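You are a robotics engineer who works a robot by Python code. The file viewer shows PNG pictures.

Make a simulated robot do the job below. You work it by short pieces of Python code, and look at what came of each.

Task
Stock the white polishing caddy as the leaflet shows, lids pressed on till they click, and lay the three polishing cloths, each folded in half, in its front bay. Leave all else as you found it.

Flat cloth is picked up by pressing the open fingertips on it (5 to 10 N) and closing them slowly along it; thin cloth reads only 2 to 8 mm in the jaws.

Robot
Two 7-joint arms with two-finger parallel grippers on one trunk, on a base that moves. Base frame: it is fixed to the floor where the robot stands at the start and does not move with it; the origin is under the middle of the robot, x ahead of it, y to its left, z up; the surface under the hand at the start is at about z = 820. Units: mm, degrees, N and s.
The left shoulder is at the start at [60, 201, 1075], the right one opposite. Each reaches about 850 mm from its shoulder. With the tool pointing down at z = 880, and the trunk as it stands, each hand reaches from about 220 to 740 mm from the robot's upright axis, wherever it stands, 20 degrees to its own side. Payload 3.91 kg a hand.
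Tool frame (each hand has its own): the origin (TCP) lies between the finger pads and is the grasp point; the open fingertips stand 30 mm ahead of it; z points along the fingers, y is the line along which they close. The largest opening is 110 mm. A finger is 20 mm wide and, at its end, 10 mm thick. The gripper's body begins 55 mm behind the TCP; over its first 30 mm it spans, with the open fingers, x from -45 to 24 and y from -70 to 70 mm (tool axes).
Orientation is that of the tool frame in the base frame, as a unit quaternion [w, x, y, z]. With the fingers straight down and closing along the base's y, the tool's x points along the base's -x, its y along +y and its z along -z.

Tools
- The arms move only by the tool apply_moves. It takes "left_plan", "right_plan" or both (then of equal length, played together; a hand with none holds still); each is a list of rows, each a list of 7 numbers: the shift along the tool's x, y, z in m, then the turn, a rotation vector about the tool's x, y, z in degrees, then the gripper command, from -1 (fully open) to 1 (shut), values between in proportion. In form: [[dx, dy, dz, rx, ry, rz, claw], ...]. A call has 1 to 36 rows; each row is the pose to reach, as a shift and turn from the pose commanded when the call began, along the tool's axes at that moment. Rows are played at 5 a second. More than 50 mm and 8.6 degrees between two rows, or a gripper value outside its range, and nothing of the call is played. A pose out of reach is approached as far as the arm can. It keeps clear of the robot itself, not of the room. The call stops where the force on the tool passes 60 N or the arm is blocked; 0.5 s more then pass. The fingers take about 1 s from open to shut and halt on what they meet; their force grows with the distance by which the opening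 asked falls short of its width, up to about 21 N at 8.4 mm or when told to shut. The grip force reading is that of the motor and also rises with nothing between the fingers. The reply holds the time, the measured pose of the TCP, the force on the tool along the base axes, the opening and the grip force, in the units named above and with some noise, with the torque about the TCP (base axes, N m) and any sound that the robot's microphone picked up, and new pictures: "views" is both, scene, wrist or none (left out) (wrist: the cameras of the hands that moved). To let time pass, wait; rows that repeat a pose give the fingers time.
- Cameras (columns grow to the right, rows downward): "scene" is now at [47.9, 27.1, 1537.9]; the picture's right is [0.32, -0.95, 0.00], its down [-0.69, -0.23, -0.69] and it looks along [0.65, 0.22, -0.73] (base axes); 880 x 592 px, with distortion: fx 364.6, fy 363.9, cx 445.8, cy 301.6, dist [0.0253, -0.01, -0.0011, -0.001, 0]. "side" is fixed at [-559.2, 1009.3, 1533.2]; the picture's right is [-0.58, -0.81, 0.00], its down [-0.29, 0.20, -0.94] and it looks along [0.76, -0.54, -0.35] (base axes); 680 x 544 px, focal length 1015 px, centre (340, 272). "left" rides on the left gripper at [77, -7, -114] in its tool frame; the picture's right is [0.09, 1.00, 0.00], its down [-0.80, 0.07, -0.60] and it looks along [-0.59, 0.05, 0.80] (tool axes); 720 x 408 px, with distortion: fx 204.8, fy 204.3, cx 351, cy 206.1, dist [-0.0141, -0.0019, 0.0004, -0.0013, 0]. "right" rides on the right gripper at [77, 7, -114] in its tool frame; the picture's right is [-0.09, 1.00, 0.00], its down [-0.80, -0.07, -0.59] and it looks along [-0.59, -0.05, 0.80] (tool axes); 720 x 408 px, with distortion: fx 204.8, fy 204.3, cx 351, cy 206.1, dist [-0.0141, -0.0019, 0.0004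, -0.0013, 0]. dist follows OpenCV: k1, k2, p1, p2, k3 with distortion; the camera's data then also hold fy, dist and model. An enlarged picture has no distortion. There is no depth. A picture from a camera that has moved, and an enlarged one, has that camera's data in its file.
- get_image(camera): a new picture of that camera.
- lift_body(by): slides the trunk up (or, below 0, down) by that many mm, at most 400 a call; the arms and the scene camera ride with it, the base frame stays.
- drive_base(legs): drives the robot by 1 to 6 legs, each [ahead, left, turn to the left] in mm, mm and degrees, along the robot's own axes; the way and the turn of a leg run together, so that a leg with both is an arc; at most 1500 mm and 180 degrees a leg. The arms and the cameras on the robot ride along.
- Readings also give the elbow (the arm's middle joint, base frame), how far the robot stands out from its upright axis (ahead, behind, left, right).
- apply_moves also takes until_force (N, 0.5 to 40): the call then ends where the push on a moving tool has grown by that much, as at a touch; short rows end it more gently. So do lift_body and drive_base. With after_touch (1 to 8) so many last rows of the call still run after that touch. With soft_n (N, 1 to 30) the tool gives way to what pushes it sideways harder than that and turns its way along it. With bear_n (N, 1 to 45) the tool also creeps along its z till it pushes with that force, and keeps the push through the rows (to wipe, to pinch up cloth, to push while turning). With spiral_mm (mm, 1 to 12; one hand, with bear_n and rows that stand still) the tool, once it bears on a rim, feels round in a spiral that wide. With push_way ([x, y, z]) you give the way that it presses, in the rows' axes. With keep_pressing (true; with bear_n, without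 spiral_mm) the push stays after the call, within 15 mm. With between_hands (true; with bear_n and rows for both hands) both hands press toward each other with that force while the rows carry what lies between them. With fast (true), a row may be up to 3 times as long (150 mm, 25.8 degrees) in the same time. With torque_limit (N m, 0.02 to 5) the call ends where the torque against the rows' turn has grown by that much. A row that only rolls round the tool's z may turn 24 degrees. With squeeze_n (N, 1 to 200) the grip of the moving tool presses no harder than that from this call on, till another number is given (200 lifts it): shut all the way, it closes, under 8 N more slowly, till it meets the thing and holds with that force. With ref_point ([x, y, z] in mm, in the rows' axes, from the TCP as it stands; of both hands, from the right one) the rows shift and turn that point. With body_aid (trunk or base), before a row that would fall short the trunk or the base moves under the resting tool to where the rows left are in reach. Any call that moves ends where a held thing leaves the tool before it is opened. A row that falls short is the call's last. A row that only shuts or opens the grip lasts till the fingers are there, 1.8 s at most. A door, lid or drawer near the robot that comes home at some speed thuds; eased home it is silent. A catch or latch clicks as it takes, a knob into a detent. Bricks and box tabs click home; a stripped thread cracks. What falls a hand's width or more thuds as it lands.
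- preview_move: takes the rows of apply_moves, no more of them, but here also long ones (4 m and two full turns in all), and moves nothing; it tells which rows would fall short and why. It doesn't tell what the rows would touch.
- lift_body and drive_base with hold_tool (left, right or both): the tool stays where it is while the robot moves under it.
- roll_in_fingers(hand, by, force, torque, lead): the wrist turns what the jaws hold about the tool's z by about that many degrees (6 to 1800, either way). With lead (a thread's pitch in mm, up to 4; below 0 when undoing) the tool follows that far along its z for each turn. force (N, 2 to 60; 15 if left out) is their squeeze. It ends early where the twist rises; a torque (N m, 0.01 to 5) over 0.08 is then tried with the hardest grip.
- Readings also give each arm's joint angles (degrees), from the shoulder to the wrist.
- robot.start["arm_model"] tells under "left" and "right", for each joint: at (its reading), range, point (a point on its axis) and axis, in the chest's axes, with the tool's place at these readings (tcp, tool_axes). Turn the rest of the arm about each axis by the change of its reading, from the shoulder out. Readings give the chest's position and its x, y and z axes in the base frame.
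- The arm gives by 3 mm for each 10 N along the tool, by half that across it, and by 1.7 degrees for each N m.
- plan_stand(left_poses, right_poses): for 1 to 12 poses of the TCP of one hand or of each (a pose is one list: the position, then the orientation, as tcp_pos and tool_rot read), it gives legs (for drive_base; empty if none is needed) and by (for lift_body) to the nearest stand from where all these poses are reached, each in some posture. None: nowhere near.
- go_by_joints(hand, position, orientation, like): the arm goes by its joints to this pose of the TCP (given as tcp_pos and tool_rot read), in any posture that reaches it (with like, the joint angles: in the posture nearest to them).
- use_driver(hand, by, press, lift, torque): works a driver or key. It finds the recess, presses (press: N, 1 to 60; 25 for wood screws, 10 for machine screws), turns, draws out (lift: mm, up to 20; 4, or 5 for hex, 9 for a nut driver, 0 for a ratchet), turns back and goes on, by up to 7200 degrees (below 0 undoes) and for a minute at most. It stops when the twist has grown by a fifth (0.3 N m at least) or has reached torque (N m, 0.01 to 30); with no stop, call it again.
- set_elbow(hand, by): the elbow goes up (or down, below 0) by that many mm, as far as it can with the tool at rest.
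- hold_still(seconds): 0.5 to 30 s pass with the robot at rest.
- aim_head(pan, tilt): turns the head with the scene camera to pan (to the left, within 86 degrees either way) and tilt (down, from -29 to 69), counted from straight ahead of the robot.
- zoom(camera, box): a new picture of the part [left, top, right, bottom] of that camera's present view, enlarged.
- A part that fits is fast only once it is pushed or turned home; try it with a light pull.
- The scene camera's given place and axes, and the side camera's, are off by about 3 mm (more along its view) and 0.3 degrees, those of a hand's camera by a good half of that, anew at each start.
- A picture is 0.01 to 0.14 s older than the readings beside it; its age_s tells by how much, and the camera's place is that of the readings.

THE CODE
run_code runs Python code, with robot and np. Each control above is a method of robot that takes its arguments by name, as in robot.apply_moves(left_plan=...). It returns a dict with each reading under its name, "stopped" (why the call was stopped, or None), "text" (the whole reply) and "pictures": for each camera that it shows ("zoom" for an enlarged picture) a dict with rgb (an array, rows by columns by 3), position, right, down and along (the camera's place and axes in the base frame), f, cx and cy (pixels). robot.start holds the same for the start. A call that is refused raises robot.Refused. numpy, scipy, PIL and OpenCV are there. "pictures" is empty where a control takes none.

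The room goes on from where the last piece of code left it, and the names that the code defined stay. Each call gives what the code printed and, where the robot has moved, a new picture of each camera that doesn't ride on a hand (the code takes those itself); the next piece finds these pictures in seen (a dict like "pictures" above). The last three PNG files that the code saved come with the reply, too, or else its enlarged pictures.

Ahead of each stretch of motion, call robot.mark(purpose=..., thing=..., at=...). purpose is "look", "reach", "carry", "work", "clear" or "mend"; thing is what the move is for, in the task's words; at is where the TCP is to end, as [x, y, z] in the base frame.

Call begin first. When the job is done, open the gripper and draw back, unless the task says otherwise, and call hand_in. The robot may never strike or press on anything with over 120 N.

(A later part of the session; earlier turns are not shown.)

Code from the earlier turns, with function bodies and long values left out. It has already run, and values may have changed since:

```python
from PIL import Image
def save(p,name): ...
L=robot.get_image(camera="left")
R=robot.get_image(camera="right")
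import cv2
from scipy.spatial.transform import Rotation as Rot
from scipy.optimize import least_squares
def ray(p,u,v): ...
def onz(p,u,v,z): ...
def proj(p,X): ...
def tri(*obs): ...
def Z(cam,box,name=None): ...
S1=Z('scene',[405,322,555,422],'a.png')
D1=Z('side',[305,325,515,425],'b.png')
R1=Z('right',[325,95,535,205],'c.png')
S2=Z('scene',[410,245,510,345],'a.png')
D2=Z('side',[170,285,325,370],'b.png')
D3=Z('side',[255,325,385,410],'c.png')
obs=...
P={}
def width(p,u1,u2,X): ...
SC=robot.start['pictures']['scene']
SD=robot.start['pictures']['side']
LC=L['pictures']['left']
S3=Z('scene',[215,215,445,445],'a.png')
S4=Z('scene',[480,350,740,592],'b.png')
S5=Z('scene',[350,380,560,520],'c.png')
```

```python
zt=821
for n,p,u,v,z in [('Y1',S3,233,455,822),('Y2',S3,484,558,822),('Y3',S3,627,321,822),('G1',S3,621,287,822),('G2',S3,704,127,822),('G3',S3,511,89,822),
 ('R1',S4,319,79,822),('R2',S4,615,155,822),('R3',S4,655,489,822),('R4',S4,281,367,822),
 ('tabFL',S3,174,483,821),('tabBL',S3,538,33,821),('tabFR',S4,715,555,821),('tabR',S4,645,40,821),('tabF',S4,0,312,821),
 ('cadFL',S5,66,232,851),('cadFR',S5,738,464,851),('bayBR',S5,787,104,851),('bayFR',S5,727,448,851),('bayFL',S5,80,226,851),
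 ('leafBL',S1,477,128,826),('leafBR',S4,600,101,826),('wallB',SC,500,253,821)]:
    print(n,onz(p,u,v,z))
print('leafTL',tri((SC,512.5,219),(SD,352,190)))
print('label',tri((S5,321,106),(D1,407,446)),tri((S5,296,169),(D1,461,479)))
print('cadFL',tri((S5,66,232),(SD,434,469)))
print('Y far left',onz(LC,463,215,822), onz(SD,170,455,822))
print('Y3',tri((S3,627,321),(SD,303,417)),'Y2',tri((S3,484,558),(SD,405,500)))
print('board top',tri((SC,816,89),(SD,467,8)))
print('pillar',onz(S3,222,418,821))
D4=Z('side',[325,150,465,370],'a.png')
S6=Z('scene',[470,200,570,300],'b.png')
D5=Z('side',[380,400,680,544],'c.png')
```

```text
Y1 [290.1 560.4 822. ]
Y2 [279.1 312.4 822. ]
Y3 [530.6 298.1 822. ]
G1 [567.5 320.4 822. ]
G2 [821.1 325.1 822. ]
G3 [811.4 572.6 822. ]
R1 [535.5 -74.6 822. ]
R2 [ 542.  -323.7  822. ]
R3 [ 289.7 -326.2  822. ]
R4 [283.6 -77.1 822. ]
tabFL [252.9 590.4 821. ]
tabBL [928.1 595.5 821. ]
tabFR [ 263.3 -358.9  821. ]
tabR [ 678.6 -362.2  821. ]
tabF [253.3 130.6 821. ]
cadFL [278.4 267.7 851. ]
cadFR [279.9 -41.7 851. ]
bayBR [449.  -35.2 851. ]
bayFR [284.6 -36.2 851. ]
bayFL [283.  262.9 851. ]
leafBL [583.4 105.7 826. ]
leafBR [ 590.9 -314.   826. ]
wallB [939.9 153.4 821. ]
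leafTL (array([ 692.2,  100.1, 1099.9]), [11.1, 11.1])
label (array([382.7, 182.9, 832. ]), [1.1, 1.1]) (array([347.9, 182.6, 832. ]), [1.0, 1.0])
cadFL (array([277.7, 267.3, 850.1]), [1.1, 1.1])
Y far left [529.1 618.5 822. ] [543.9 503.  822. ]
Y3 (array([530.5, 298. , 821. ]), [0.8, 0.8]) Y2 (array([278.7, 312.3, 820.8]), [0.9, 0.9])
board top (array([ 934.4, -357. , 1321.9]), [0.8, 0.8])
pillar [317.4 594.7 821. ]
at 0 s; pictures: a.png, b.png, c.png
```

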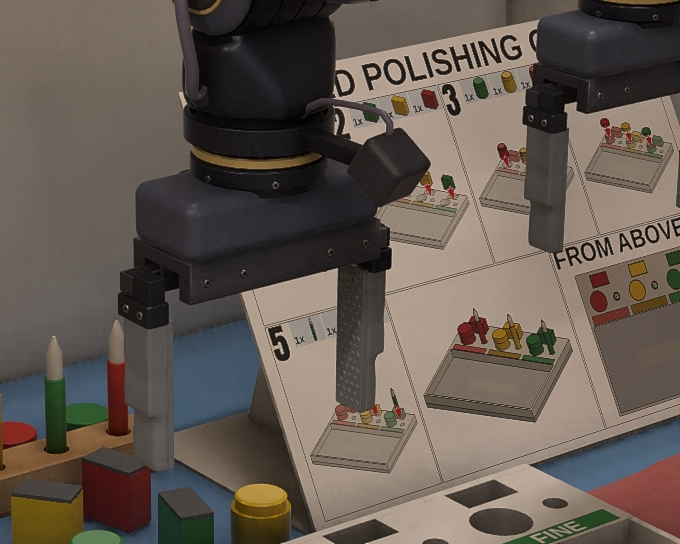

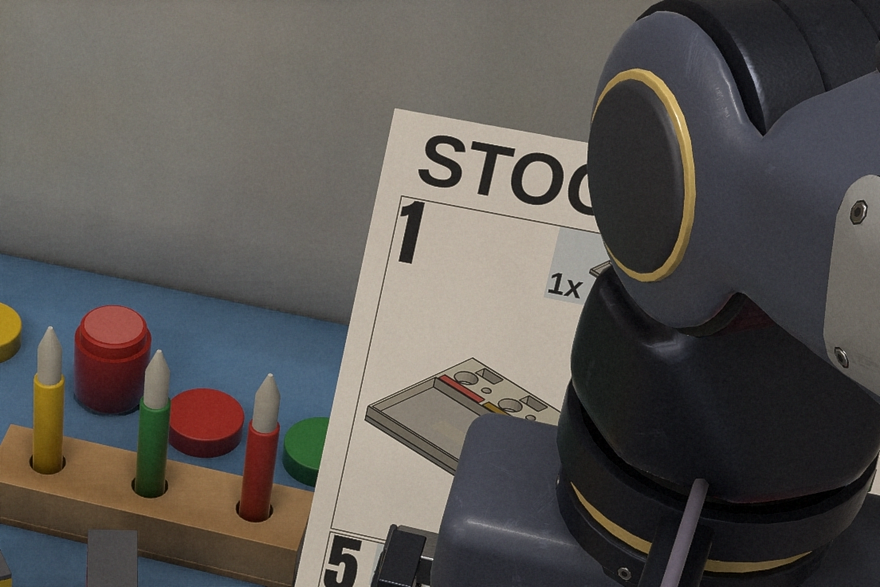

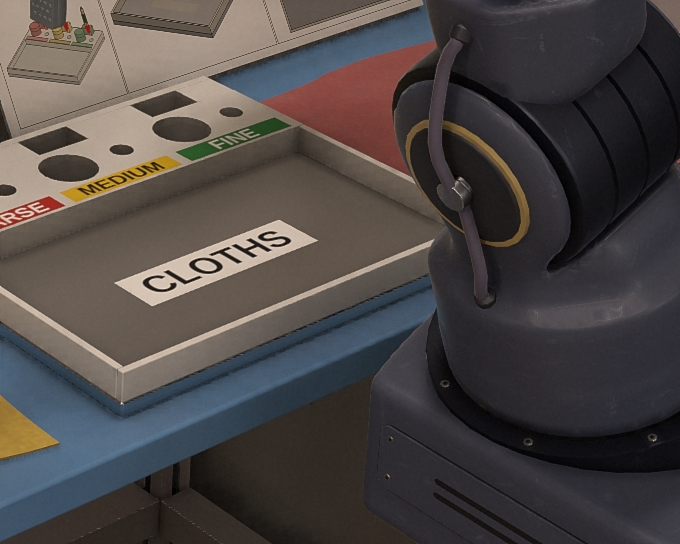

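```python
print('leafTL',tri((S6,395,108),(D4,179,93)))
print('leafBL',tri((S1,477,128),(D1,265,238)))
print('five',tri((S6,330,528),(D4,262,325)))
# back of leaflet foot
print('foot rear',onz(D3,381,105,824),onz(D1,72,133,824), 'foot other', onz(D3,381,47,824))
print('strut', [onz(D4,247,420,824)])
# torso front
for z in (850,900,950): print(z,[onz(SC,u,v,z) for u,v in [(365,517),(440,522),(500,545),(560,580)]])
print([tri((LC,u,v),(SC,365,517)) for u,v in [(300,40)]])
print('torso corner side', [onz(D5,368,378,z) for z in (800,850,900)])
down=[0,0,1,0]
for pos in ([856.5,313.6,857],[840,240,870],[825,187,857],[824,127,857],[752,145,900]):
    r=robot.plan_stand(left_poses=[pos+down]); print(pos,r['text'])
r=robot.plan_stand(left_poses=[[856.5,313.6,857]+down,[824,127,857]+down,[490,231,900]+down,[490,31,900]+down,[490,-14,900]+down]); print(r)
D6=Z('side',[520,380,680,544],'a.png')
S7=Z('scene',[330,470,620,592],'b.png')
L2=Z('left',[150,0,360,100],'c.png')
```

```text
leafTL (array([ 732.5,  107.7, 1086.5]), [0.6, 0.6])
leafBL (array([579.8, 105.2, 830.8]), [0.1, 0.1])
five (array([652.3,  98.3, 947.3]), [0.2, 0.2])
foot rear [738.1 108.8 824. ] [750.7 101.3 824. ] foot other [776.8  81.8 824. ]
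strut [array([763.2,  27.7, 824. ])]
850 [array([154.5, 204.3, 850. ]), array([187.4,  84.2, 850. ]), array([188.2, -16.3, 850. ]), array([ 174.3, -111.1,  850. ])]
900 [array([146.8, 191.4, 900. ]), array([177.3,  80.1, 900. ]), array([178. , -13.1, 900. ]), array([ 165.1, -101.1,  900. ])]
950 [array([139. , 178.5, 950. ]), array([167.2,  75.9, 950. ]), array([167.8, -10. , 950. ]), array([155.9, -91. , 950. ])]
[(array([210.3, 240.9, 665.5]), [29.2, 29.2])]
torso corner side [array([249.1,  96.8, 800. ]), array([194., 159., 850.]), array([138.9, 221.3, 900. ])]
[856.5, 313.6, 857] legs: [[225.0, 75.0, 0.0], [0.0, 0.0, -30.0]]
by: -200.0
[840, 240, 870] legs: [[225.0, 0.0, 0.0], [0.0, 0.0, -30.0]]
by: -200.0
[825, 187, 857] legs: [[225.0, 0.0, 0.0], [0.0, 0.0, -15.0]]
by: -200.0
[824, 127, 857] legs: [[225.0, 0.0, 0.0], [0.0, 0.0, -15.0]]
by: -200.0
[752, 145, 900] legs: [[225.0, 0.0, 0.0]]
by: -200.0
{'stopped': None, 'text': 'legs: [[225.0, 75.0, 0.0], [0.0, 0.0, -30.0]]\nby: -200.0', 'legs': [[225.0, 75.0, 0.0], [0.0, 0.0, -30.0]], 'by': -200.0, 'pictures': {}}
at 0 s; pictures: scene, side, a.png, b.png, c.png
```

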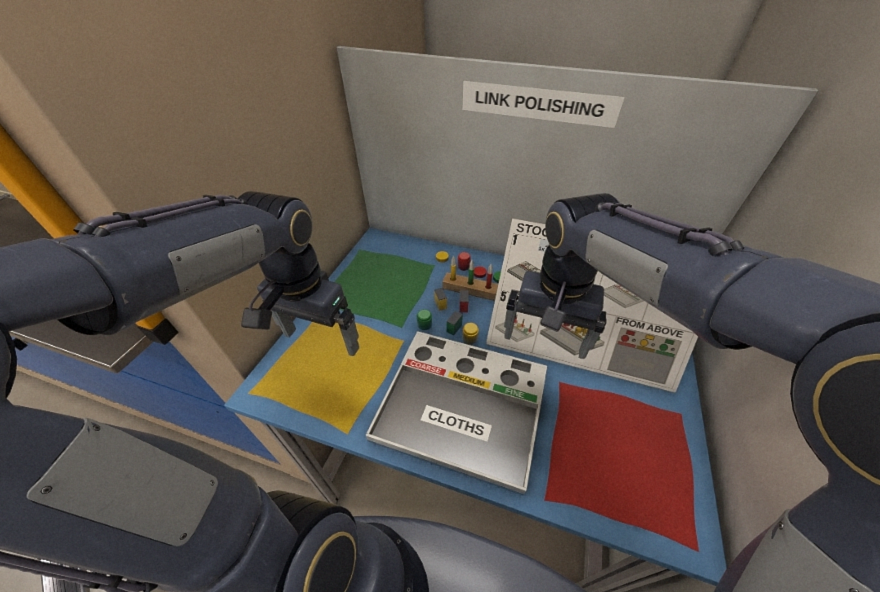

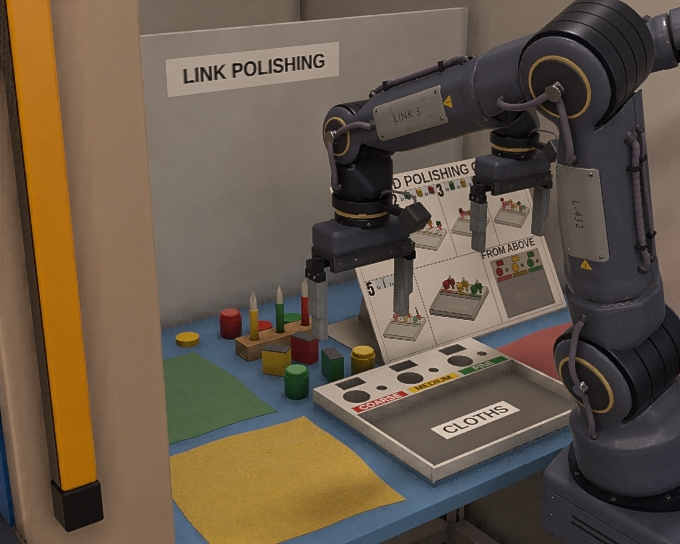

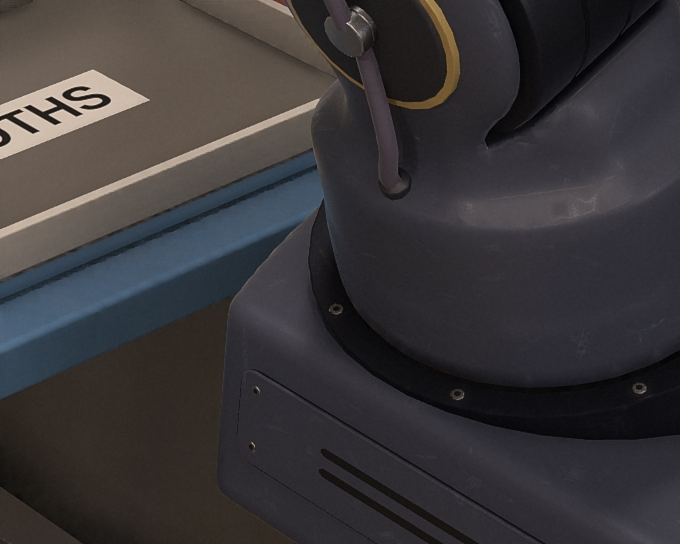

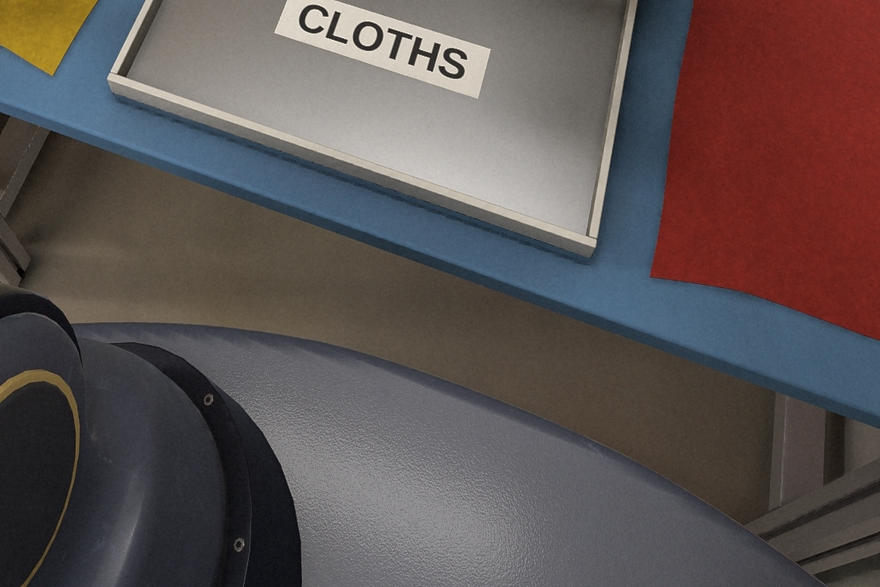

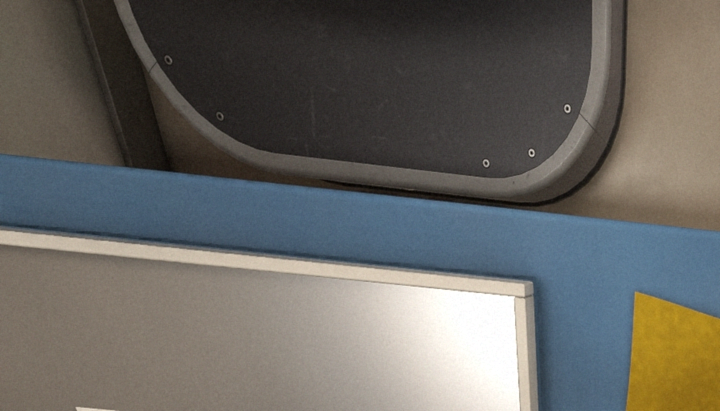

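```python
def vline(o1,o2):
    a,da=ray(*o1); b,db=ray(*o2)
    t=np.linalg.solve(np.array([da[:2],-db[:2]]).T,(b-a)[:2]); return a+t[0]*da, b+t[1]*db
def ony(p,u,v,y):
    o,d=ray(p,u,v); return o+d*(y-o[1])/d[1]
def onx(p,u,v,x):
    o,d=ray(p,u,v); return o+d*(x-o[0])/d[0]
for y in (220,235,250): print(y,ony(D6,229,310,y),ony(D6,219,485,y),ony(D6,310,544,y))
print('screw',tri((D6,335,309),(S7,208,399)),tri((D6,335,309),(S7,238,545)))
print(robot.start['left_tool_rot'],robot.start['left_tcp_pos'])
W1=Z('scene',[640,0,880,200],'a.png')
W2=Z('side',[270,0,600,160],'b.png')
W3=Z('scene',[60,180,360,480],'c.png')
```

```text
220 [137.1 220.  896.8] [135.1 220.  825.4] [ 91.8 220.  825.5]
235 [123.9 235.  908.9] [121.9 235.  838.8] [ 79.4 235.  839. ]
250 [110.7 250.  921. ] [108.7 250.  852.3] [ 67.  250.  852.4]
screw (array([146.3, 140.5, 860.7]), [7.7, 7.7]) (array([121.5, 121.7, 857.6]), [38.9, 38.9])
[-0.001, 0.0, 1.0, -0.001] [332.6, 341.2, 1075.9]
at 0 s; pictures: a.png, b.png, c.png
```

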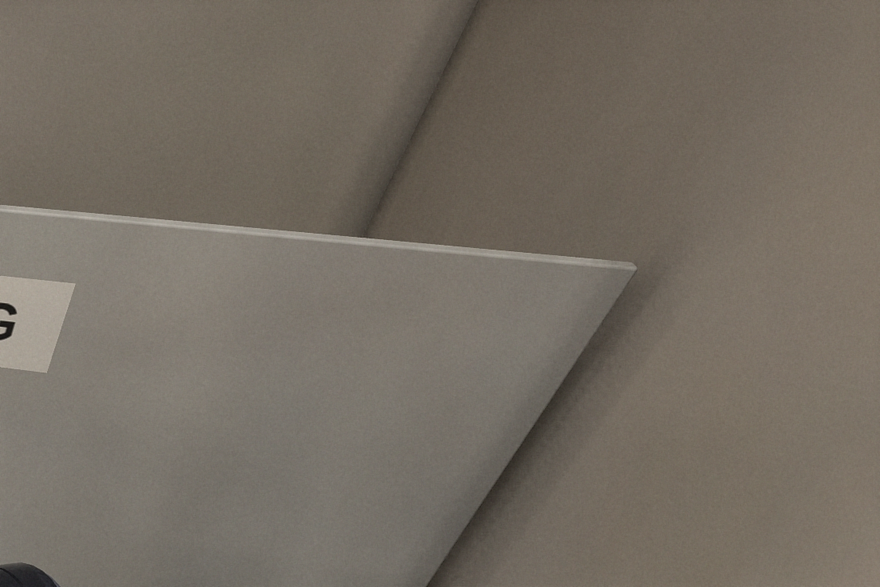

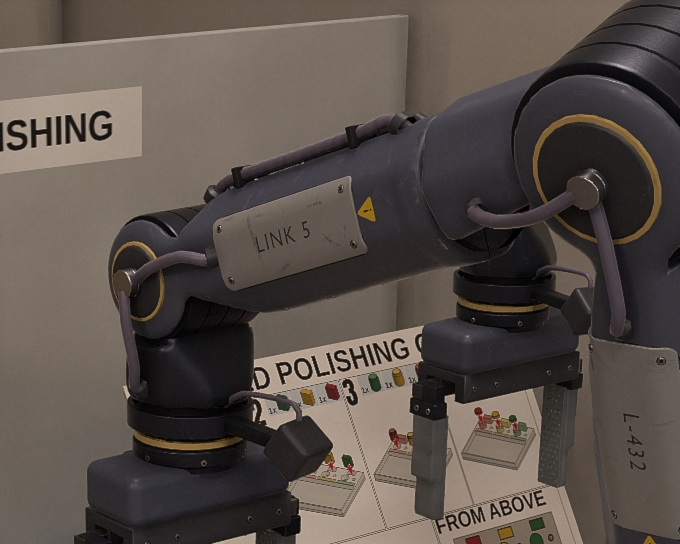

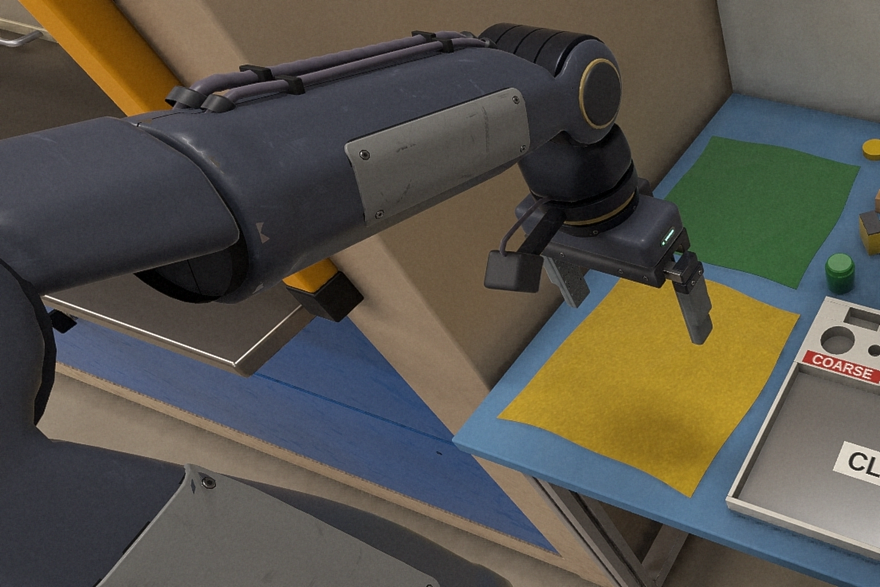

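```python
print('right back corner',vline((W1,425,117),(W2,63,20)))
print('left wall end',vline((W3,400,277),(SD,160,250)))
print('yellow pole',tri((W3,330,322),(SD,75,530)))
AM=robot.start['arm_model']
CH0=np.array(robot.start['chest position'])
def fk(hand,q):
    m=AM[hand]; R=np.eye(3); t=np.zeros(3); pts=[]; axs=[]
    for i in range(7):
        p=np.array(m['point'][i]); a=np.array(m['axis'][i]); a/=np.linalg.norm(a)
        pts.append(R@p+t); axs.append(R@a)
        Ri=Rot.from_rotvec(a*np.radians(q[i]-m['at'][i])).as_matrix()
        t=R@(p-Ri@p)+t; R=R@Ri
    return R@np.array(m['tcp'])+t, R@np.array(m['tool_axes']).T, np.array(pts), np.array(axs)
R0=np.array([[-1,0,0],[0,1,0],[0,0,-1.]])
def RT(yaw=0,pitch=0,roll=0):
    # pitch>0: fingers lean toward the side the camera looks to (ahead at yaw 0)
    return Rot.from_euler('z',yaw,degrees=True).as_matrix()@Rot.from_euler('y',-pitch,degrees=True).as_matrix()@Rot.from_euler('x',roll,degrees=True).as_matrix()@R0
def q2R(q): return Rot.from_quat([q[1],q[2],q[3],q[0]]).as_matrix()
def R2q(R):
    x,y,z,w=Rot.from_matrix(R).as_quat(); return [w,x,y,z]
ST=dict(robot.start)
def upd(r):
    for k,v in r.items():
        if k not in('pictures','text'): ST[k]=v
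    return r
def pose(h): return np.array(ST[h+'_tcp_pos'],float), q2R(ST[h+'_tool_rot'])
def row(h,p,R,w,base=None):
    p0,Rr=base if base else pose(h)
    return list(Rr.T@(np.array(p,float)-p0)/1000)+list(Rot.from_matrix(Rr.T@R).as_rotvec(degrees=True))+[float(np.clip(1-2*w/110,-1,1))]
for nm,p,y in [('Y',[670.7,253.3,876],36.5),('R',[683,193,876],16.6),('G',[604,193,876],76),('pR',[528,214,886],90),('pY',[528,114,886],90),('pG',[528,14,886],0)]:
    print(nm,robot.preview_move(left_plan=[row('left',p,RT(y),40)])['text'])
print(robot.preview_move(right_plan=[row('right',[420,-170,1050],RT(0),110)]))
```

```text
right back corner (array([1552.2, -380.4, 1281.8]), array([1552.2, -380.4, 1262.6]))
left wall end (array([ 317.1,  603. , 1017.5]), array([ 317.1,  603. , 1199.6]))
yellow pole (array([291.7, 724.4, 932.1]), [3.7, 3.7])
Y every row is in reach
R every row is in reach
G every row is in reach
pR every row is in reach
pY every row is in reach
pG left hand would fall short: row 1 (row 1: the arm would meet the other arm; short by 99.0 mm and 0.0 degrees; the last pose is in reach with the trunk moved by 50.0 mm; with body_aid the robot looks for a place from which the rows are in reach)
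{'stopped': None, 'text': 'every row is in reach', 'every row is in reach': '', 'pictures': {}}
at 0 s; pictures: scene, side
```

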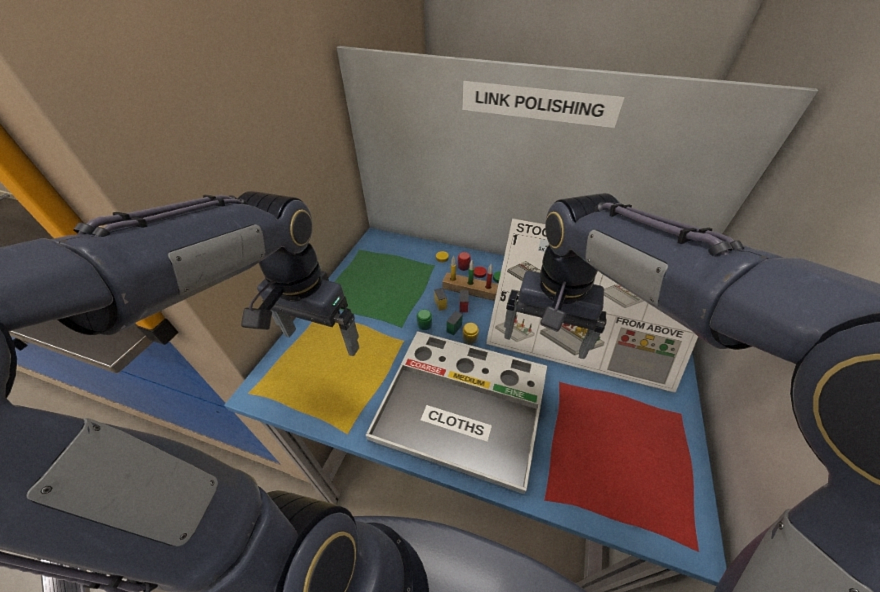

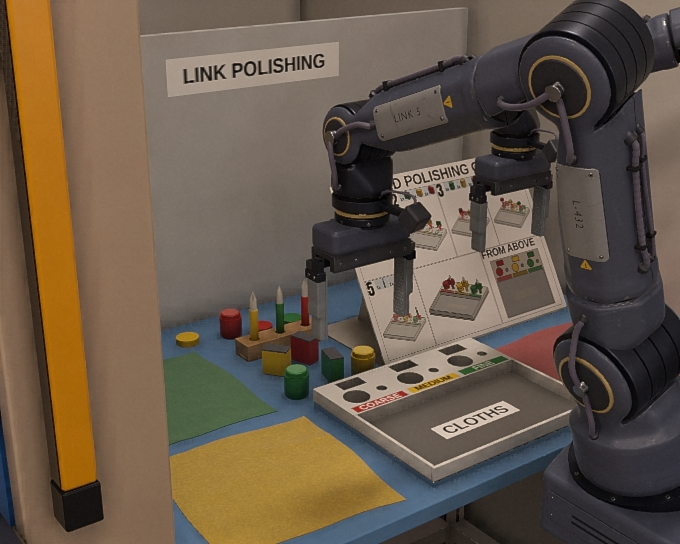

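```python
from scipy.spatial.transform import Slerp
W={'left':110.,'right':110.}
def dense(h,wps,rad=35):
    p0,Rr=pose(h); nodes=[(p0,Rr,W[h])]+[(np.array(p,float),R,w) for p,R,w in wps]
    V=np.array([np.r_[p,w] for p,R,w in nodes])
    sl=Slerp(np.arange(len(nodes)),Rot.from_matrix([R for p,R,w in nodes]))
    V=np.c_[V,np.arange(len(nodes))]
    out=[V[0]]
    def line(a,b):
        for t in np.linspace(0,1,60)[1:]: out.append(a+(b-a)*t)
    cur=V[0]
    for i in range(1,len(V)-1):
        a,b,c=V[i-1],V[i],V[i+1]
        la=np.linalg.norm((b-a)[:3]); lb=np.linalg.norm((c-b)[:3])
        r=rad[i-1] if hasattr(rad,'__len__') else rad
        s=b+(a-b)*min(.5,r/max(la,1e-6)); e=b+(c-b)*min(.5,r/max(lb,1e-6))
        line(cur,s)
        for t in np.linspace(0,1,40)[1:]: out.append((1-t)**2*s+2*t*(1-t)*b+t*t*e)
        cur=e
    line(cur,V[-1]); out=np.array(out)
    return out, sl
def cost(out,sl,v,om):
    Rs=sl(np.clip(out[:,4],0,out[-1,4]))
    da=np.degrees((Rs[:-1].inv()*Rs[1:]).magnitude()); dp=np.linalg.norm(np.diff(out[:,:3],axis=0),axis=1)
    return np.r_[0,np.cumsum(np.maximum(np.maximum(dp/v,da/om),np.abs(np.diff(out[:,3]))/25)+1e-9)]
def ease(n,ramp):
    t=np.linspace(0,n,n*50+1); r=min(ramp,n/2)
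    vv=np.minimum(1,np.minimum(t,n-t)/r); s=np.r_[0,np.cumsum((vv[1:]+vv[:-1])/2)]
    return (s/s[-1])[50::50]
def plan(spec,v=38,om=7.5,rad=35,ramp=2.0,n=None):
    D={h:dense(h,w,rad) for h,w in spec.items()}
    C={h:cost(*D[h],v,om) for h in D}
    T=max(c[-1] for c in C.values())
    if n is None: n=int(np.ceil(T+ramp)) if T>ramp else max(2,int(np.ceil(2*T)))
    s=ease(n,ramp); res={}
    for h,(out,sl) in D.items():
        q=np.stack([np.interp(s*C[h][-1],C[h],out[:,k]) for k in range(5)],1)
        res[h]=[(a[:3],sl(min(a[4],out[-1,4])).as_matrix(),a[3]) for a in q]
    return res
# ---- clearance model
def boxpts(x,y,z,st=6):
    g=[np.linspace(a,b,max(2,int(abs(b-a)/st)+1)) for a,b in (x,y,z)]
    G=np.stack(np.meshgrid(*g,indexing='ij'),-1)
    m=np.zeros(G.shape[:3],bool); m[[0,-1]]=1; m[:,[0,-1]]=1; m[:,:,[0,-1]]=1
    return G[m]
_sp=np.random.RandomState(0).randn(200,3); _sp/=np.linalg.norm(_sp,axis=1)[:,None]
_a=np.linspace(0,6.283,24)
def handpts(h,w):
    s=-7 if h=='left' else 7
    f=np.r_[boxpts((-10,10),(w/2,w/2+10),(0,30),4),boxpts((-10,10),(w/2,w/2+17),(-55,0),5)]
    return {'fing':np.r_[f,f*[1,-1,1]],'body':np.r_[boxpts((-20,24),(-70,70),(-70,-55)),boxpts((-45,24),(-68,68),(-105,-65))],
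     'wrist':np.concatenate([np.c_[45*np.cos(_a),45*np.sin(_a),np.full(24,z)] for z in range(-245,-100,15)]),
     'cam':_sp*28+[84,s,-124]}
def sd_box(X,c,hs,R=np.eye(3)):
    q=np.abs((X-c)@R)-hs; return np.linalg.norm(np.maximum(q,0),axis=1)+np.minimum(q.max(1),0)
def sd_cyl(X,c,r,z0,z1):
    q=np.c_[np.linalg.norm(X[:,:2]-c[:2],axis=1)-r,np.abs(X[:,2]-(z0+z1)/2)-(z1-z0)/2]
    return np.linalg.norm(np.maximum(q,0),axis=1)+np.minimum(q.max(1),0)
def Rz(a): return Rot.from_euler('z',a,degrees=True).as_matrix()
ENV={}
def addbox(n,c,hs,R=np.eye(3)): ENV[n]=lambda X,c=np.array(c,float),hs=np.array(hs,float),R=R: sd_box(X,c,hs,R)
def addcyl(n,c,r,z0,z1): ENV[n]=lambda X,c=np.array(c,float): sd_cyl(X,c,r,z0,z1)
def addpen(n,c,z0): ENV[n]=lambda X,c=np.array(c,float): np.minimum(sd_cyl(X,c,7,z0,z0+94),sd_cyl(X,c,3,z0,z0+106))
addbox('table',[595,117,800],[342,478,21]); addbox('wallR',[500,-480,1000],[1500,100,1000]); addbox('wallL',[1317,703,1000],[1000,100,1000]); addbox('board',[950,117,1070],[20,478,252])
addbox('leaflet',[661,-103,956],[6,212,152],Rot.from_euler('y',30.5,degrees=True).as_matrix()); addbox('leafback',[700,-125,900],[50,185,80])
addbox('cadback',[498,114,836],[49,155,15]); addbox('cadF',[281,114,836],[3,155,15]); addbox('cadL',[365,265.5,836],[87,3,15]); addbox('cadR',[365,-38.5,836],[87,3,15])
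addbox('rack',[752,195,835],[20,75,14])
for c,y in zip('YGR',(245.4,195.2,145.3)): addpen('pen'+c,[752.3,y],824.5)
for c,p in (('G',[592.7,267.7]),('Y',[586.6,148.2]),('R',[840,239.6])): addcyl('jar'+c,p,19,821,865.5)
for c,p in (('G',[824,127]),('Y',[856.5,313.6]),('R',[825.2,186.8])): addcyl('lid'+c,p,19.7,821,833)
for c,p,a in (('Y',[670.7,253.3],36.5),('R',[682.9,193.3],16.6),('G',[604.4,193.5],-14)): addbox('blk'+c,p+[843.5],[20,11,22.5],Rz(a))
def clear(h,seq,skip=(),lim=15):
    best={}
    for i,(p,R,w) in enumerate(seq):
        for part,X in handpts(h,w).items():
            X=X@R.T+p
            for n,f in ENV.items():
                if n in skip: continue
                d=f(X).min()
                if d<lim and d<best.get((part,n),(99,))[0]: best[(part,n)]=(round(float(d),1),i)
    return best
def yawof(R): return float(np.degrees(np.arctan2(-R[1,0],-R[0,0])))
def brief(r,hs=('left','right')):
    if r.get('stopped'): print('STOPPED:',r['stopped'])
    for h in hs:
        if h+'_tcp_pos' in r:
            R=q2R(r[h+'_tool_rot'])
            print(h,r[h+'_tcp_pos'],'yaw %.1f'%yawof(R),'z',np.round(R[:,2],3).tolist(),'F',r[h+'_wrist_force'],'w',r[h+'_width'],'gf',r[h+'_finger_force'],'elbow',r.get(h+'_elbow'))
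    ex={k:v for k,v in r.items() if not k.startswith(('left_','right_')) and k not in('text','pictures','stopped','chest axes','head pan, tilt','stands out','trunk travel left (down, up)')}
    print(ex)
def play(res,hold=0,quiet=False,**kw):
    a={h+'_plan':[row(h,*s) for s in seq+[seq[-1]]*hold] for h,seq in res.items()}
    r=upd(robot.apply_moves(**a,**kw))
    for h,seq in res.items(): W[h]=seq[-1][2]
    if not quiet: brief(r,tuple(res))
    return r
def check(res,skip=()):
    for h,seq in res.items(): print(h,len(seq),'rows',clear(h,seq,skip))
    print(robot.preview_move(**{h+'_plan':[row(h,*s) for s in seq] for h,seq in res.items()})['text'])
res=plan({'left':[([670.7,253.3,975],RT(36.5),40),([670.7,253.3,925],RT(36.5),40)],'right':[([400,-140,1060],RT(0),110)]},rad=45)
check(res)
print(clear('left',[(np.array([670.7,253.3,877]),RT(36.5),36)]))
```

```text
left 13 rows {}
right 13 rows {}
every row is in reach
{('fing', 'blkY'): (7.0, 0)}
at 0 s; pictures: scene, side
```

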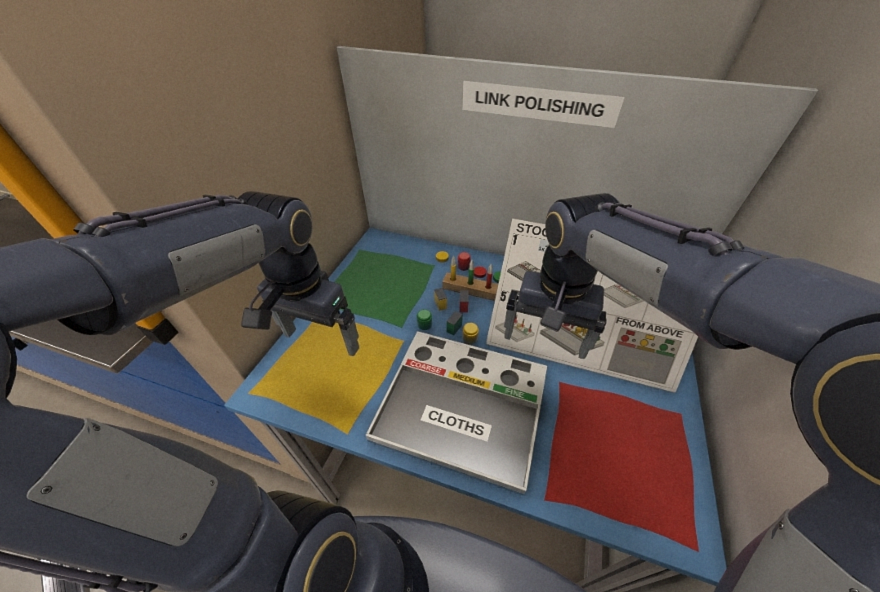

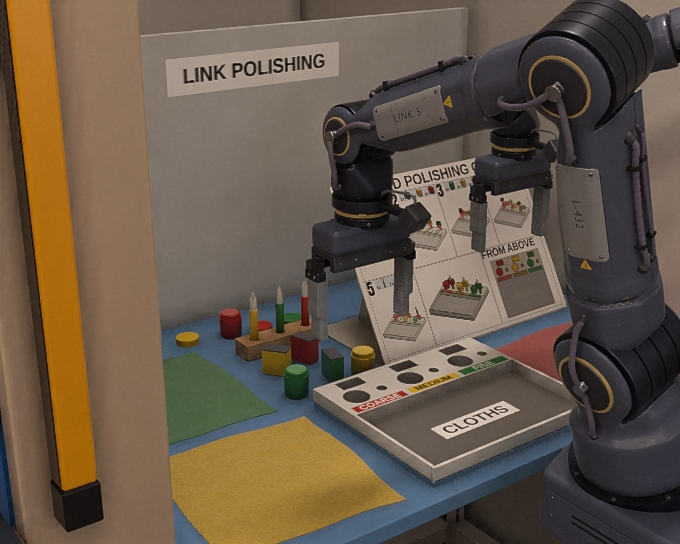

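```python
robot.mark(purpose="reach",thing="yellow block",at=[670.7,253.3,877])
r=play(res)
print(r['text'])
H1=robot.get_image(camera='left')['pictures']['left']; save(H1,'a.png')
H1z=Z('left',[280,100,440,220],'b.png')
```

```text
left [670.0, 252.8, 926.3] yaw 36.5 z [-0.001, 0.002, -1.0] F [0.0, -0.1, 0.1] w 41.0 gf 0.0 elbow [366.0, 247.0, 1212.0]
right [399.1, -140.6, 1060.3] yaw -0.0 z [0.004, 0.004, -1.0] F [-0.1, 0.1, -0.1] w 110.1 gf 0.1 elbow [137.0, -255.0, 1399.0]
{'time': 3.6, "left joints allow a turn about the tool's z of": [220.0, -150.0], "right joints allow a turn about the tool's z of": [220.0, -200.0], 'robot x, y, heading': [0.5, 3.5, 0.1], 'chest position': [2.4, 0.2, 1074.6]}
time: 3.6
left_tcp_pos: [670.0, 252.8, 926.3]
left_tool_rot: [0.0, -0.313, 0.95, 0.001]
left_wrist_force: [0.0, -0.1, 0.1]
left_ft_torque: [0.02, 0.0, 0.0]
left_width: 41.0
left_finger_force: 0.0
left_joint angles: [-0.7, 64.7, -10.5, 39.2, -10.9, 75.3, 35.5]
left_elbow: [366.0, 247.0, 1212.0]
right_tcp_pos: [399.1, -140.6, 1060.3]
right_tool_rot: [0.002, 0.0, 1.0, 0.002]
right_wrist_force: [-0.1, 0.1, -0.1]
right_ft_torque: [-0.01, -0.01, 0.01]
right_width: 110.1
right_finger_force: 0.1
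right_joint angles: [-38.2, 16.9, -21.8, 106.2, -14.3, 64.4, 23.8]
right_elbow: [137.0, -255.0, 1399.0]
left joints allow a turn about the tool's z of: [220.0, -150.0]
right joints allow a turn about the tool's z of: [220.0, -200.0]
trunk travel left (down, up): [-519.0, 71.0]
robot x, y, heading: [0.5, 3.5, 0.1]
stands out: [720.0, 290.0, 310.0, 320.0]
chest position: [2.4, 0.2, 1074.6]
chest axes: [[1.0, 0.0, -0.0022], [0.0, 1.0, -0.0002], [0.0022, 0.0002, 1.0]]
head pan, tilt: [18.8, 46.5]
at 4 s; pictures: scene, side, a.png, b.png
```

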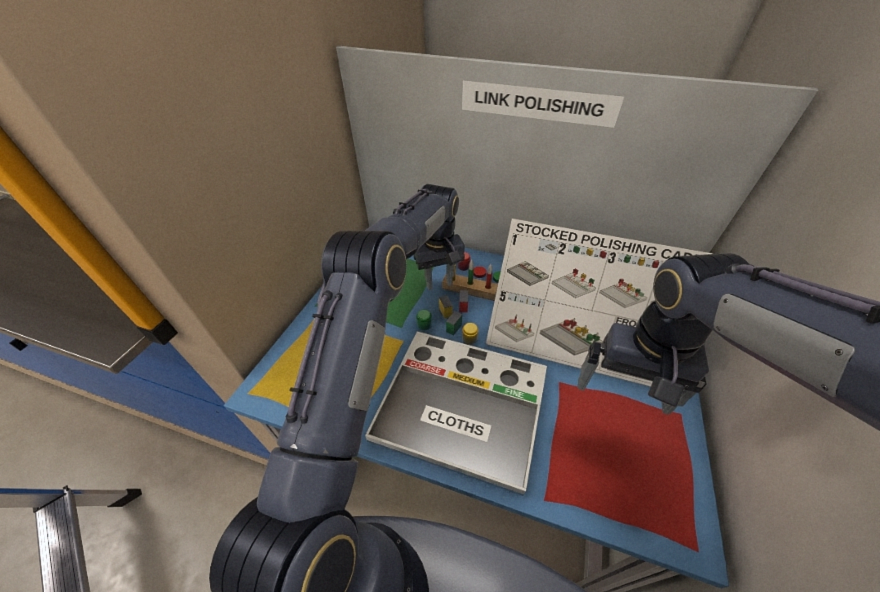

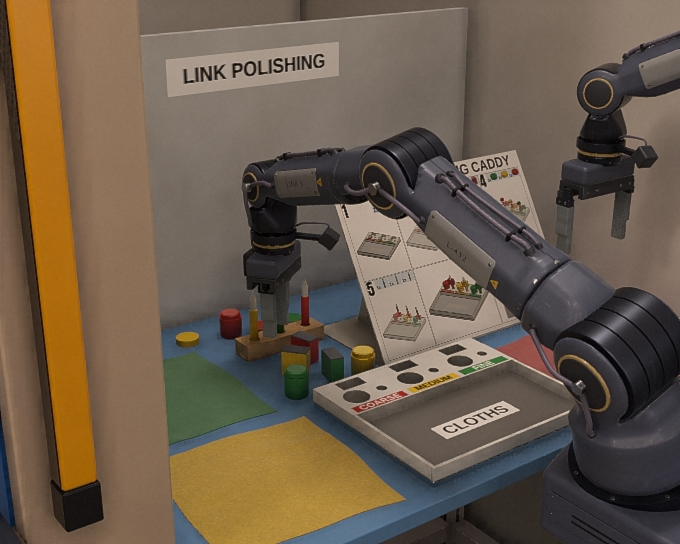

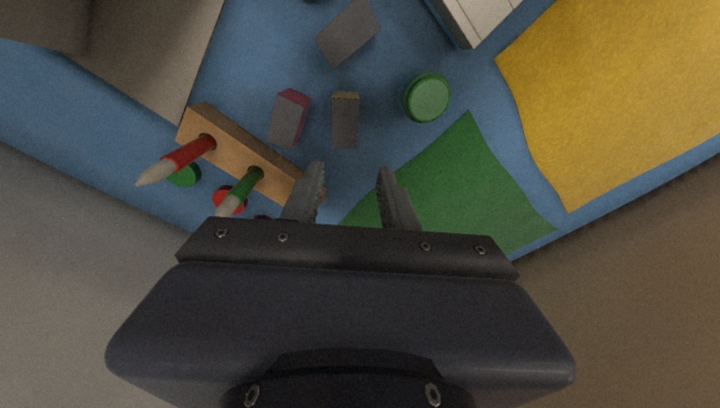

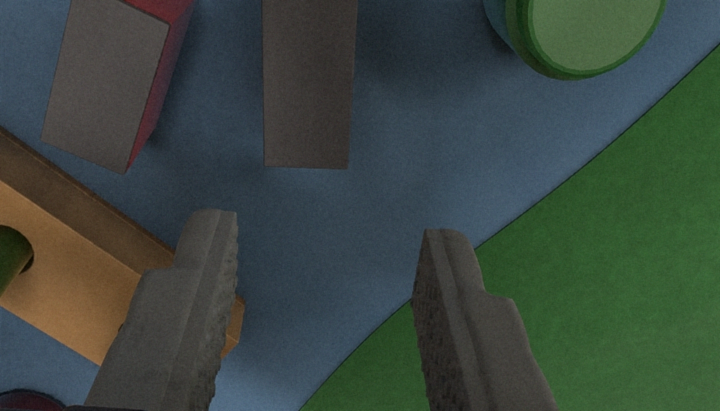

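```python
from scipy.ndimage import map_coordinates, gaussian_filter
Z('scene',[485,215,665,365],'a.png')
H1z=Z('left',[255,0,465,160],'b.png')
def circle(c,r,z,n=60,a0=0,a1=360):
    a=np.radians(np.linspace(a0,a1,n,endpoint=False)); X=np.c_[c[0]+r*np.cos(a),c[1]+r*np.sin(a),np.full(n,z)]
    return X,np.c_[-np.sin(a),np.cos(a),np.zeros(n)]
def rect(c,lx,ly,ang,z,n=12,m=.85):
    Xs=[];Ts=[]; R=Rz(ang); cs=np.array([[1,1],[-1,1],[-1,-1],[1,-1]])*[lx/2,ly/2]
    for i in range(4):
        a,b=cs[i],cs[(i+1)%4]; t=np.linspace(.5-m/2,.5+m/2,n)[:,None]
        q=a+(b-a)*t; Xs.append(np.c_[q,np.zeros(n)]@R.T+[c[0],c[1],z]); Ts.append(np.tile(R@np.r_[(b-a)/np.linalg.norm(b-a),0],(n,1)))
    return np.concatenate(Xs),np.concatenate(Ts)
def smooth(p):
    if 'sm' not in p: p['sm']=gaussian_filter(np.sqrt(p['rgb'].astype(float)/255)*255,(1.0,1.0,0))
    return p['sm']
def edges(p,X,T,srch,thr=1.5):
    im=smooth(p); u=proj(p,X); t=proj(p,X+T*.5)-u; t/=np.linalg.norm(t,axis=1)[:,None]+1e-9; nn=np.c_[t[:,1],-t[:,0]]
    s=np.arange(-srch,srch+.01,.25)
    pr=0
    for k in (-2,0,2):
        q=u[:,None]+nn[:,None]*s[None,:,None]+k*t[:,None]
        pr=pr+np.stack([map_coordinates(im[...,c],[q[...,1],q[...,0]],order=1,mode='nearest') for c in range(3)],-1)/3
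    g=np.linalg.norm(np.gradient(pr,.25,axis=1),axis=2); i=g.argmax(1)
    ok=(g.max(1)>thr)&(i>0)&(i<len(s)-1)&(u[:,0]>3)&(u[:,1]>3)&(u[:,0]<im.shape[1]-3)&(u[:,1]<im.shape[0]-3)
    return u+nn*s[i][:,None],nn,ok
def mmpp(p,X): return float(np.mean((X-p['position'])@p['along'])/p['f'])
def fit(pics,model,x0,free,srch=(2.5,1.5,.8),thr=1.5):
    x=np.array(x0,float); free=list(free)
    for sm in srch:
        X,T=model(x); E=[edges(p,X,T,max(2,sm/mmpp(p,X)),thr)+(mmpp(p,X),) for p in pics]
        def f(d):
            y=x.copy(); y[free]+=d; X,_=model(y)
            return np.concatenate([((proj(p,X)-e)*n).sum(1)[ok]*k for p,(e,n,ok,k) in zip(pics,E)])
        o=least_squares(f,np.zeros(len(free)),loss='cauchy',f_scale=.2); x[free]+=o.x
    return x,float(np.median(np.abs(o.fun))),len(o.fun)
def overlay(p,Xs,name,sc=1):
    im=cv2.resize(p['rgb'],None,fx=sc,fy=sc,interpolation=cv2.INTER_CUBIC) if sc!=1 else p['rgb'].copy()
    for X in Xs:
        for u,v in proj(p,X):
            if abs(u)<5000 and abs(v)<5000: cv2.circle(im,(int(round((u+.5)*sc-.5)),int(round((v+.5)*sc-.5))),1,(255,0,255),-1)
    Image.fromarray(im).save(name)
mrect=lambda x: rect(x[:2],x[3],x[4],x[5],x[2])
mcirc=lambda x: circle(x[:2],x[3],x[2])
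np.set_printoptions(precision=2,suppress=True)
out=[]
for nm,x0 in (('Y',[670.7,253.3,866,40,22,36.5]),('R',[682.9,193.3,866,40,22,16.6]),('G',[604.4,193.5,866,40,22,-14])):
    x,e,n=fit([H1z],mrect,x0,[0,1,3,4,5],thr=.8); print(nm,'hand',x,e,n); out.append(mrect(x)[0])
    print(nm,'scene',*fit([S2],mrect,x0,[0,1,3,4,5],thr=.8))
    print(nm,'side',*fit([D3],mrect,x0,[0,1,5],thr=.8))
overlay(H1z,out,'c.png')
```

```text
Y hand [661.76 247.64 866.    18.17  22.09  26.71] 0.19866863741258406 27
Y scene [670.93 253.89 866.    42.45  22.86  37.5 ] 0.035843611103239074 48
Y side [670.24 253.7  866.    40.    22.    37.44] 0.05089795224928405 48
R hand [680.11 199.65 866.    39.55   9.57  15.6 ] 0.05816464058689358 40
R scene [683.97 194.3  866.    40.1   22.01  16.04] 0.1152987915217777 47
R side [682.46 193.2  866.    40.    22.    16.5 ] 0.03600320855358594 46
G hand [604.8  191.15 866.    39.27  21.69 -14.49] 0.061987310371345694 44
G scene [605.39 194.32 866.    40.02  21.92 -13.83] 0.02048571282767469 47
G side [603.84 193.56 866.    40.    22.   -13.73] 0.038602125155525004 48
at 4 s; pictures: a.png, b.png, c.png
```

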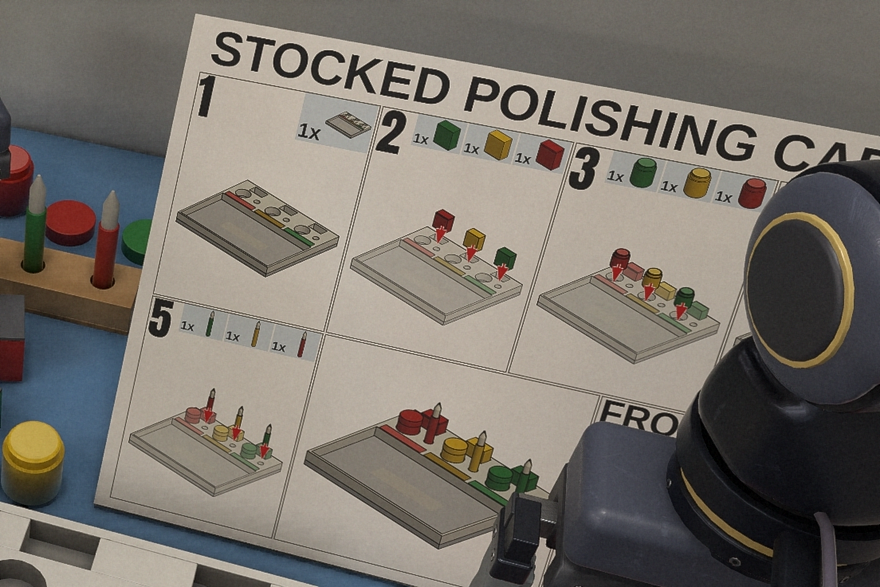

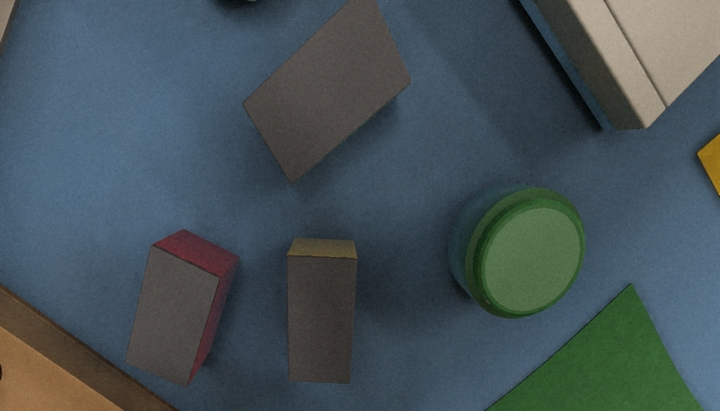

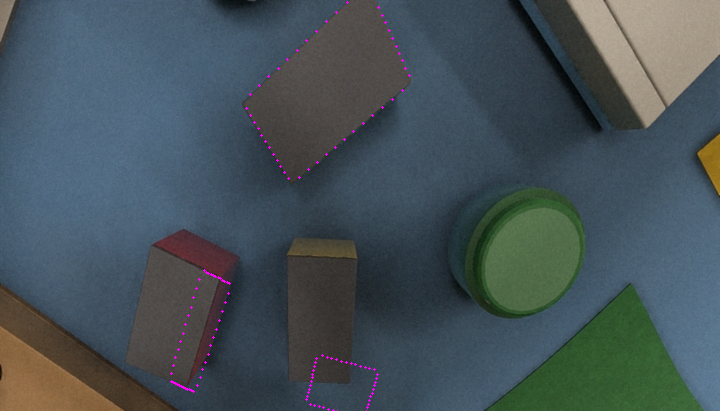

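```python
def fit2(p,model,x0,free=(0,1),rng=5,thr=.8):
    # coarse grid search on edge strength, then refine
    im=smooth(p)
    if 'gr' not in p:
        gx=np.gradient(im,axis=1); gy=np.gradient(im,axis=0); p['gr']=(gx,gy)
    gx,gy=p['gr']; X,T=model(np.array(x0,float)); u0=proj(p,X); t=proj(p,X+T*.5)-u0; t/=np.linalg.norm(t,axis=1)[:,None]; nn=np.c_[t[:,1],-t[:,0]]
    Jx=proj(p,X+[1,0,0])-u0; Jy=proj(p,X+[0,1,0])-u0
    g=np.arange(-rng,rng+.01,.33); DX,DY=np.meshgrid(g,g); DX=DX.ravel(); DY=DY.ravel()
    U=u0[None]+DX[:,None,None]*Jx[None]+DY[:,None,None]*Jy[None]
    s=0
    for c in range(3):
        a=map_coordinates(gx[...,c],[U[...,1],U[...,0]],order=1); b=map_coordinates(gy[...,c],[U[...,1],U[...,0]],order=1)
        s=s+(a*nn[:,0]+b*nn[:,1])**2
    sc=np.minimum(np.sqrt(s),5).sum(1); i=sc.argmax(); x=np.array(x0,float); x[0]+=DX[i]; x[1]+=DY[i]
    return fit([p],model,x,free,srch=(.9,.6),thr=thr)
F={}
for c,y in zip('RYG',(231.3,131.4,31.5)):
    F['hj'+c]=(mcirc,[490.2,y,851,20.25]); F['hp'+c]=(mcirc,[490.7,y-46,851,8.3]); F['hb'+c]=(mrect,[528.2,y-17.6,851,42.5,24.5,90])
for k,(m,x0) in F.items():
    fr=(0,1,3) if m is mcirc else (0,1,3,4,5)
    print(k,[ (lambda o:(o[0],round(o[1],2)))(fit2(p,m,x0,fr,rng=2.5)) for p in (S1,R1)])
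for k,x0,ps in (('jG',[592.7,267.7,865.5,14.5],(S2,D3,H1z)),('jY',[586.6,148.2,865.5,14.5],(S2,D3,S1)),('jR',[840,239.6,865.5,14.5],(S2,D2)),('lY',[856.5,313.6,833,19.5],(S2,D2)),('lR',[825.2,186.8,833,19.5],(S2,))):
    print(k,[ (lambda o:(o[0],round(o[1],2)))(fit2(p,mcirc,x0,(0,1,3),rng=4)) for p in ps])
HF=Z('left',[290,140,420,240],'a.png')
HS=Z('left',[200,200,500,280],'b.png')
```

```text
hjR [(array([491.29, 232.64, 851.  ,  20.  ]), 0.04), (array([489.7 , 230.1 , 851.  ,  19.86]), 0.03)]
hpR [(array([491.52, 186.63, 851.  ,   8.06]), 0.01), (array([489.97, 184.35, 851.  ,   7.94]), 0.04)]
hbR [(array([529.53, 214.82, 851.  ,  42.62,  24.28,  90.23]), 0.02), (array([   551.12, -32385.73,    851.  ,  65238.21,     23.57,     90.05]), 0.01)]
hjY [(array([491.75, 132.65, 851.  ,  20.  ]), 0.01), (array([490.14, 130.53, 851.  ,  19.88]), 0.01)]
hpY [(array([491.99,  86.64, 851.  ,   8.06]), 0.02), (array([490.37,  84.75, 851.  ,   7.97]), 0.01)]
hbY [(array([530.08,  95.63, 851.  ,   3.15,  24.42,  94.16]), 0.07), (array([528.2 , 112.75, 851.  ,  42.41,  24.08,  90.32]), 0.01)]
hjG [(array([492.2 ,  32.65, 851.  ,  20.01]), 0.03), (array([490.61,  30.99, 851.  ,  19.9 ]), 0.01)]
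hpG [(array([492.44, -13.32, 851.  ,   8.05]), 0.02), (array([490.87, -14.81, 851.  ,   7.99]), 0.02)]
hbG [(array([530.46,  14.88, 851.  ,  42.46,  24.25,  90.29]), 0.01), (array([528.69,  13.26, 851.  ,  42.18,  24.11,  90.19]), 0.01)]
jG [(array([593.11, 268.98, 865.5 ,  14.4 ]), 0.01), (array([591.34, 268.27, 865.5 ,  14.45]), 0.03), (array([592.92, 265.14, 865.5 ,  14.32]), 0.03)]
jY [(array([589.19, 148.4 , 865.5 ,  14.88]), 0.1), (array([587.56, 147.19, 865.5 ,  14.65]), 0.07), (array([589.33, 148.43, 865.5 ,  14.89]), 0.11)]
jR [(array([841.34, 240.82, 865.5 ,  14.83]), 0.09), (array([838.82, 240.2 , 865.5 ,  14.52]), 0.07)]
lY [(array([857.8 , 314.44, 833.  ,  19.33]), 0.07), (array([855.05, 314.42, 833.  ,  19.38]), 0.1)]
lR [(array([827.28, 188.5 , 833.  ,  19.23]), 0.07)]
at 4 s; pictures: a.png, b.png
```

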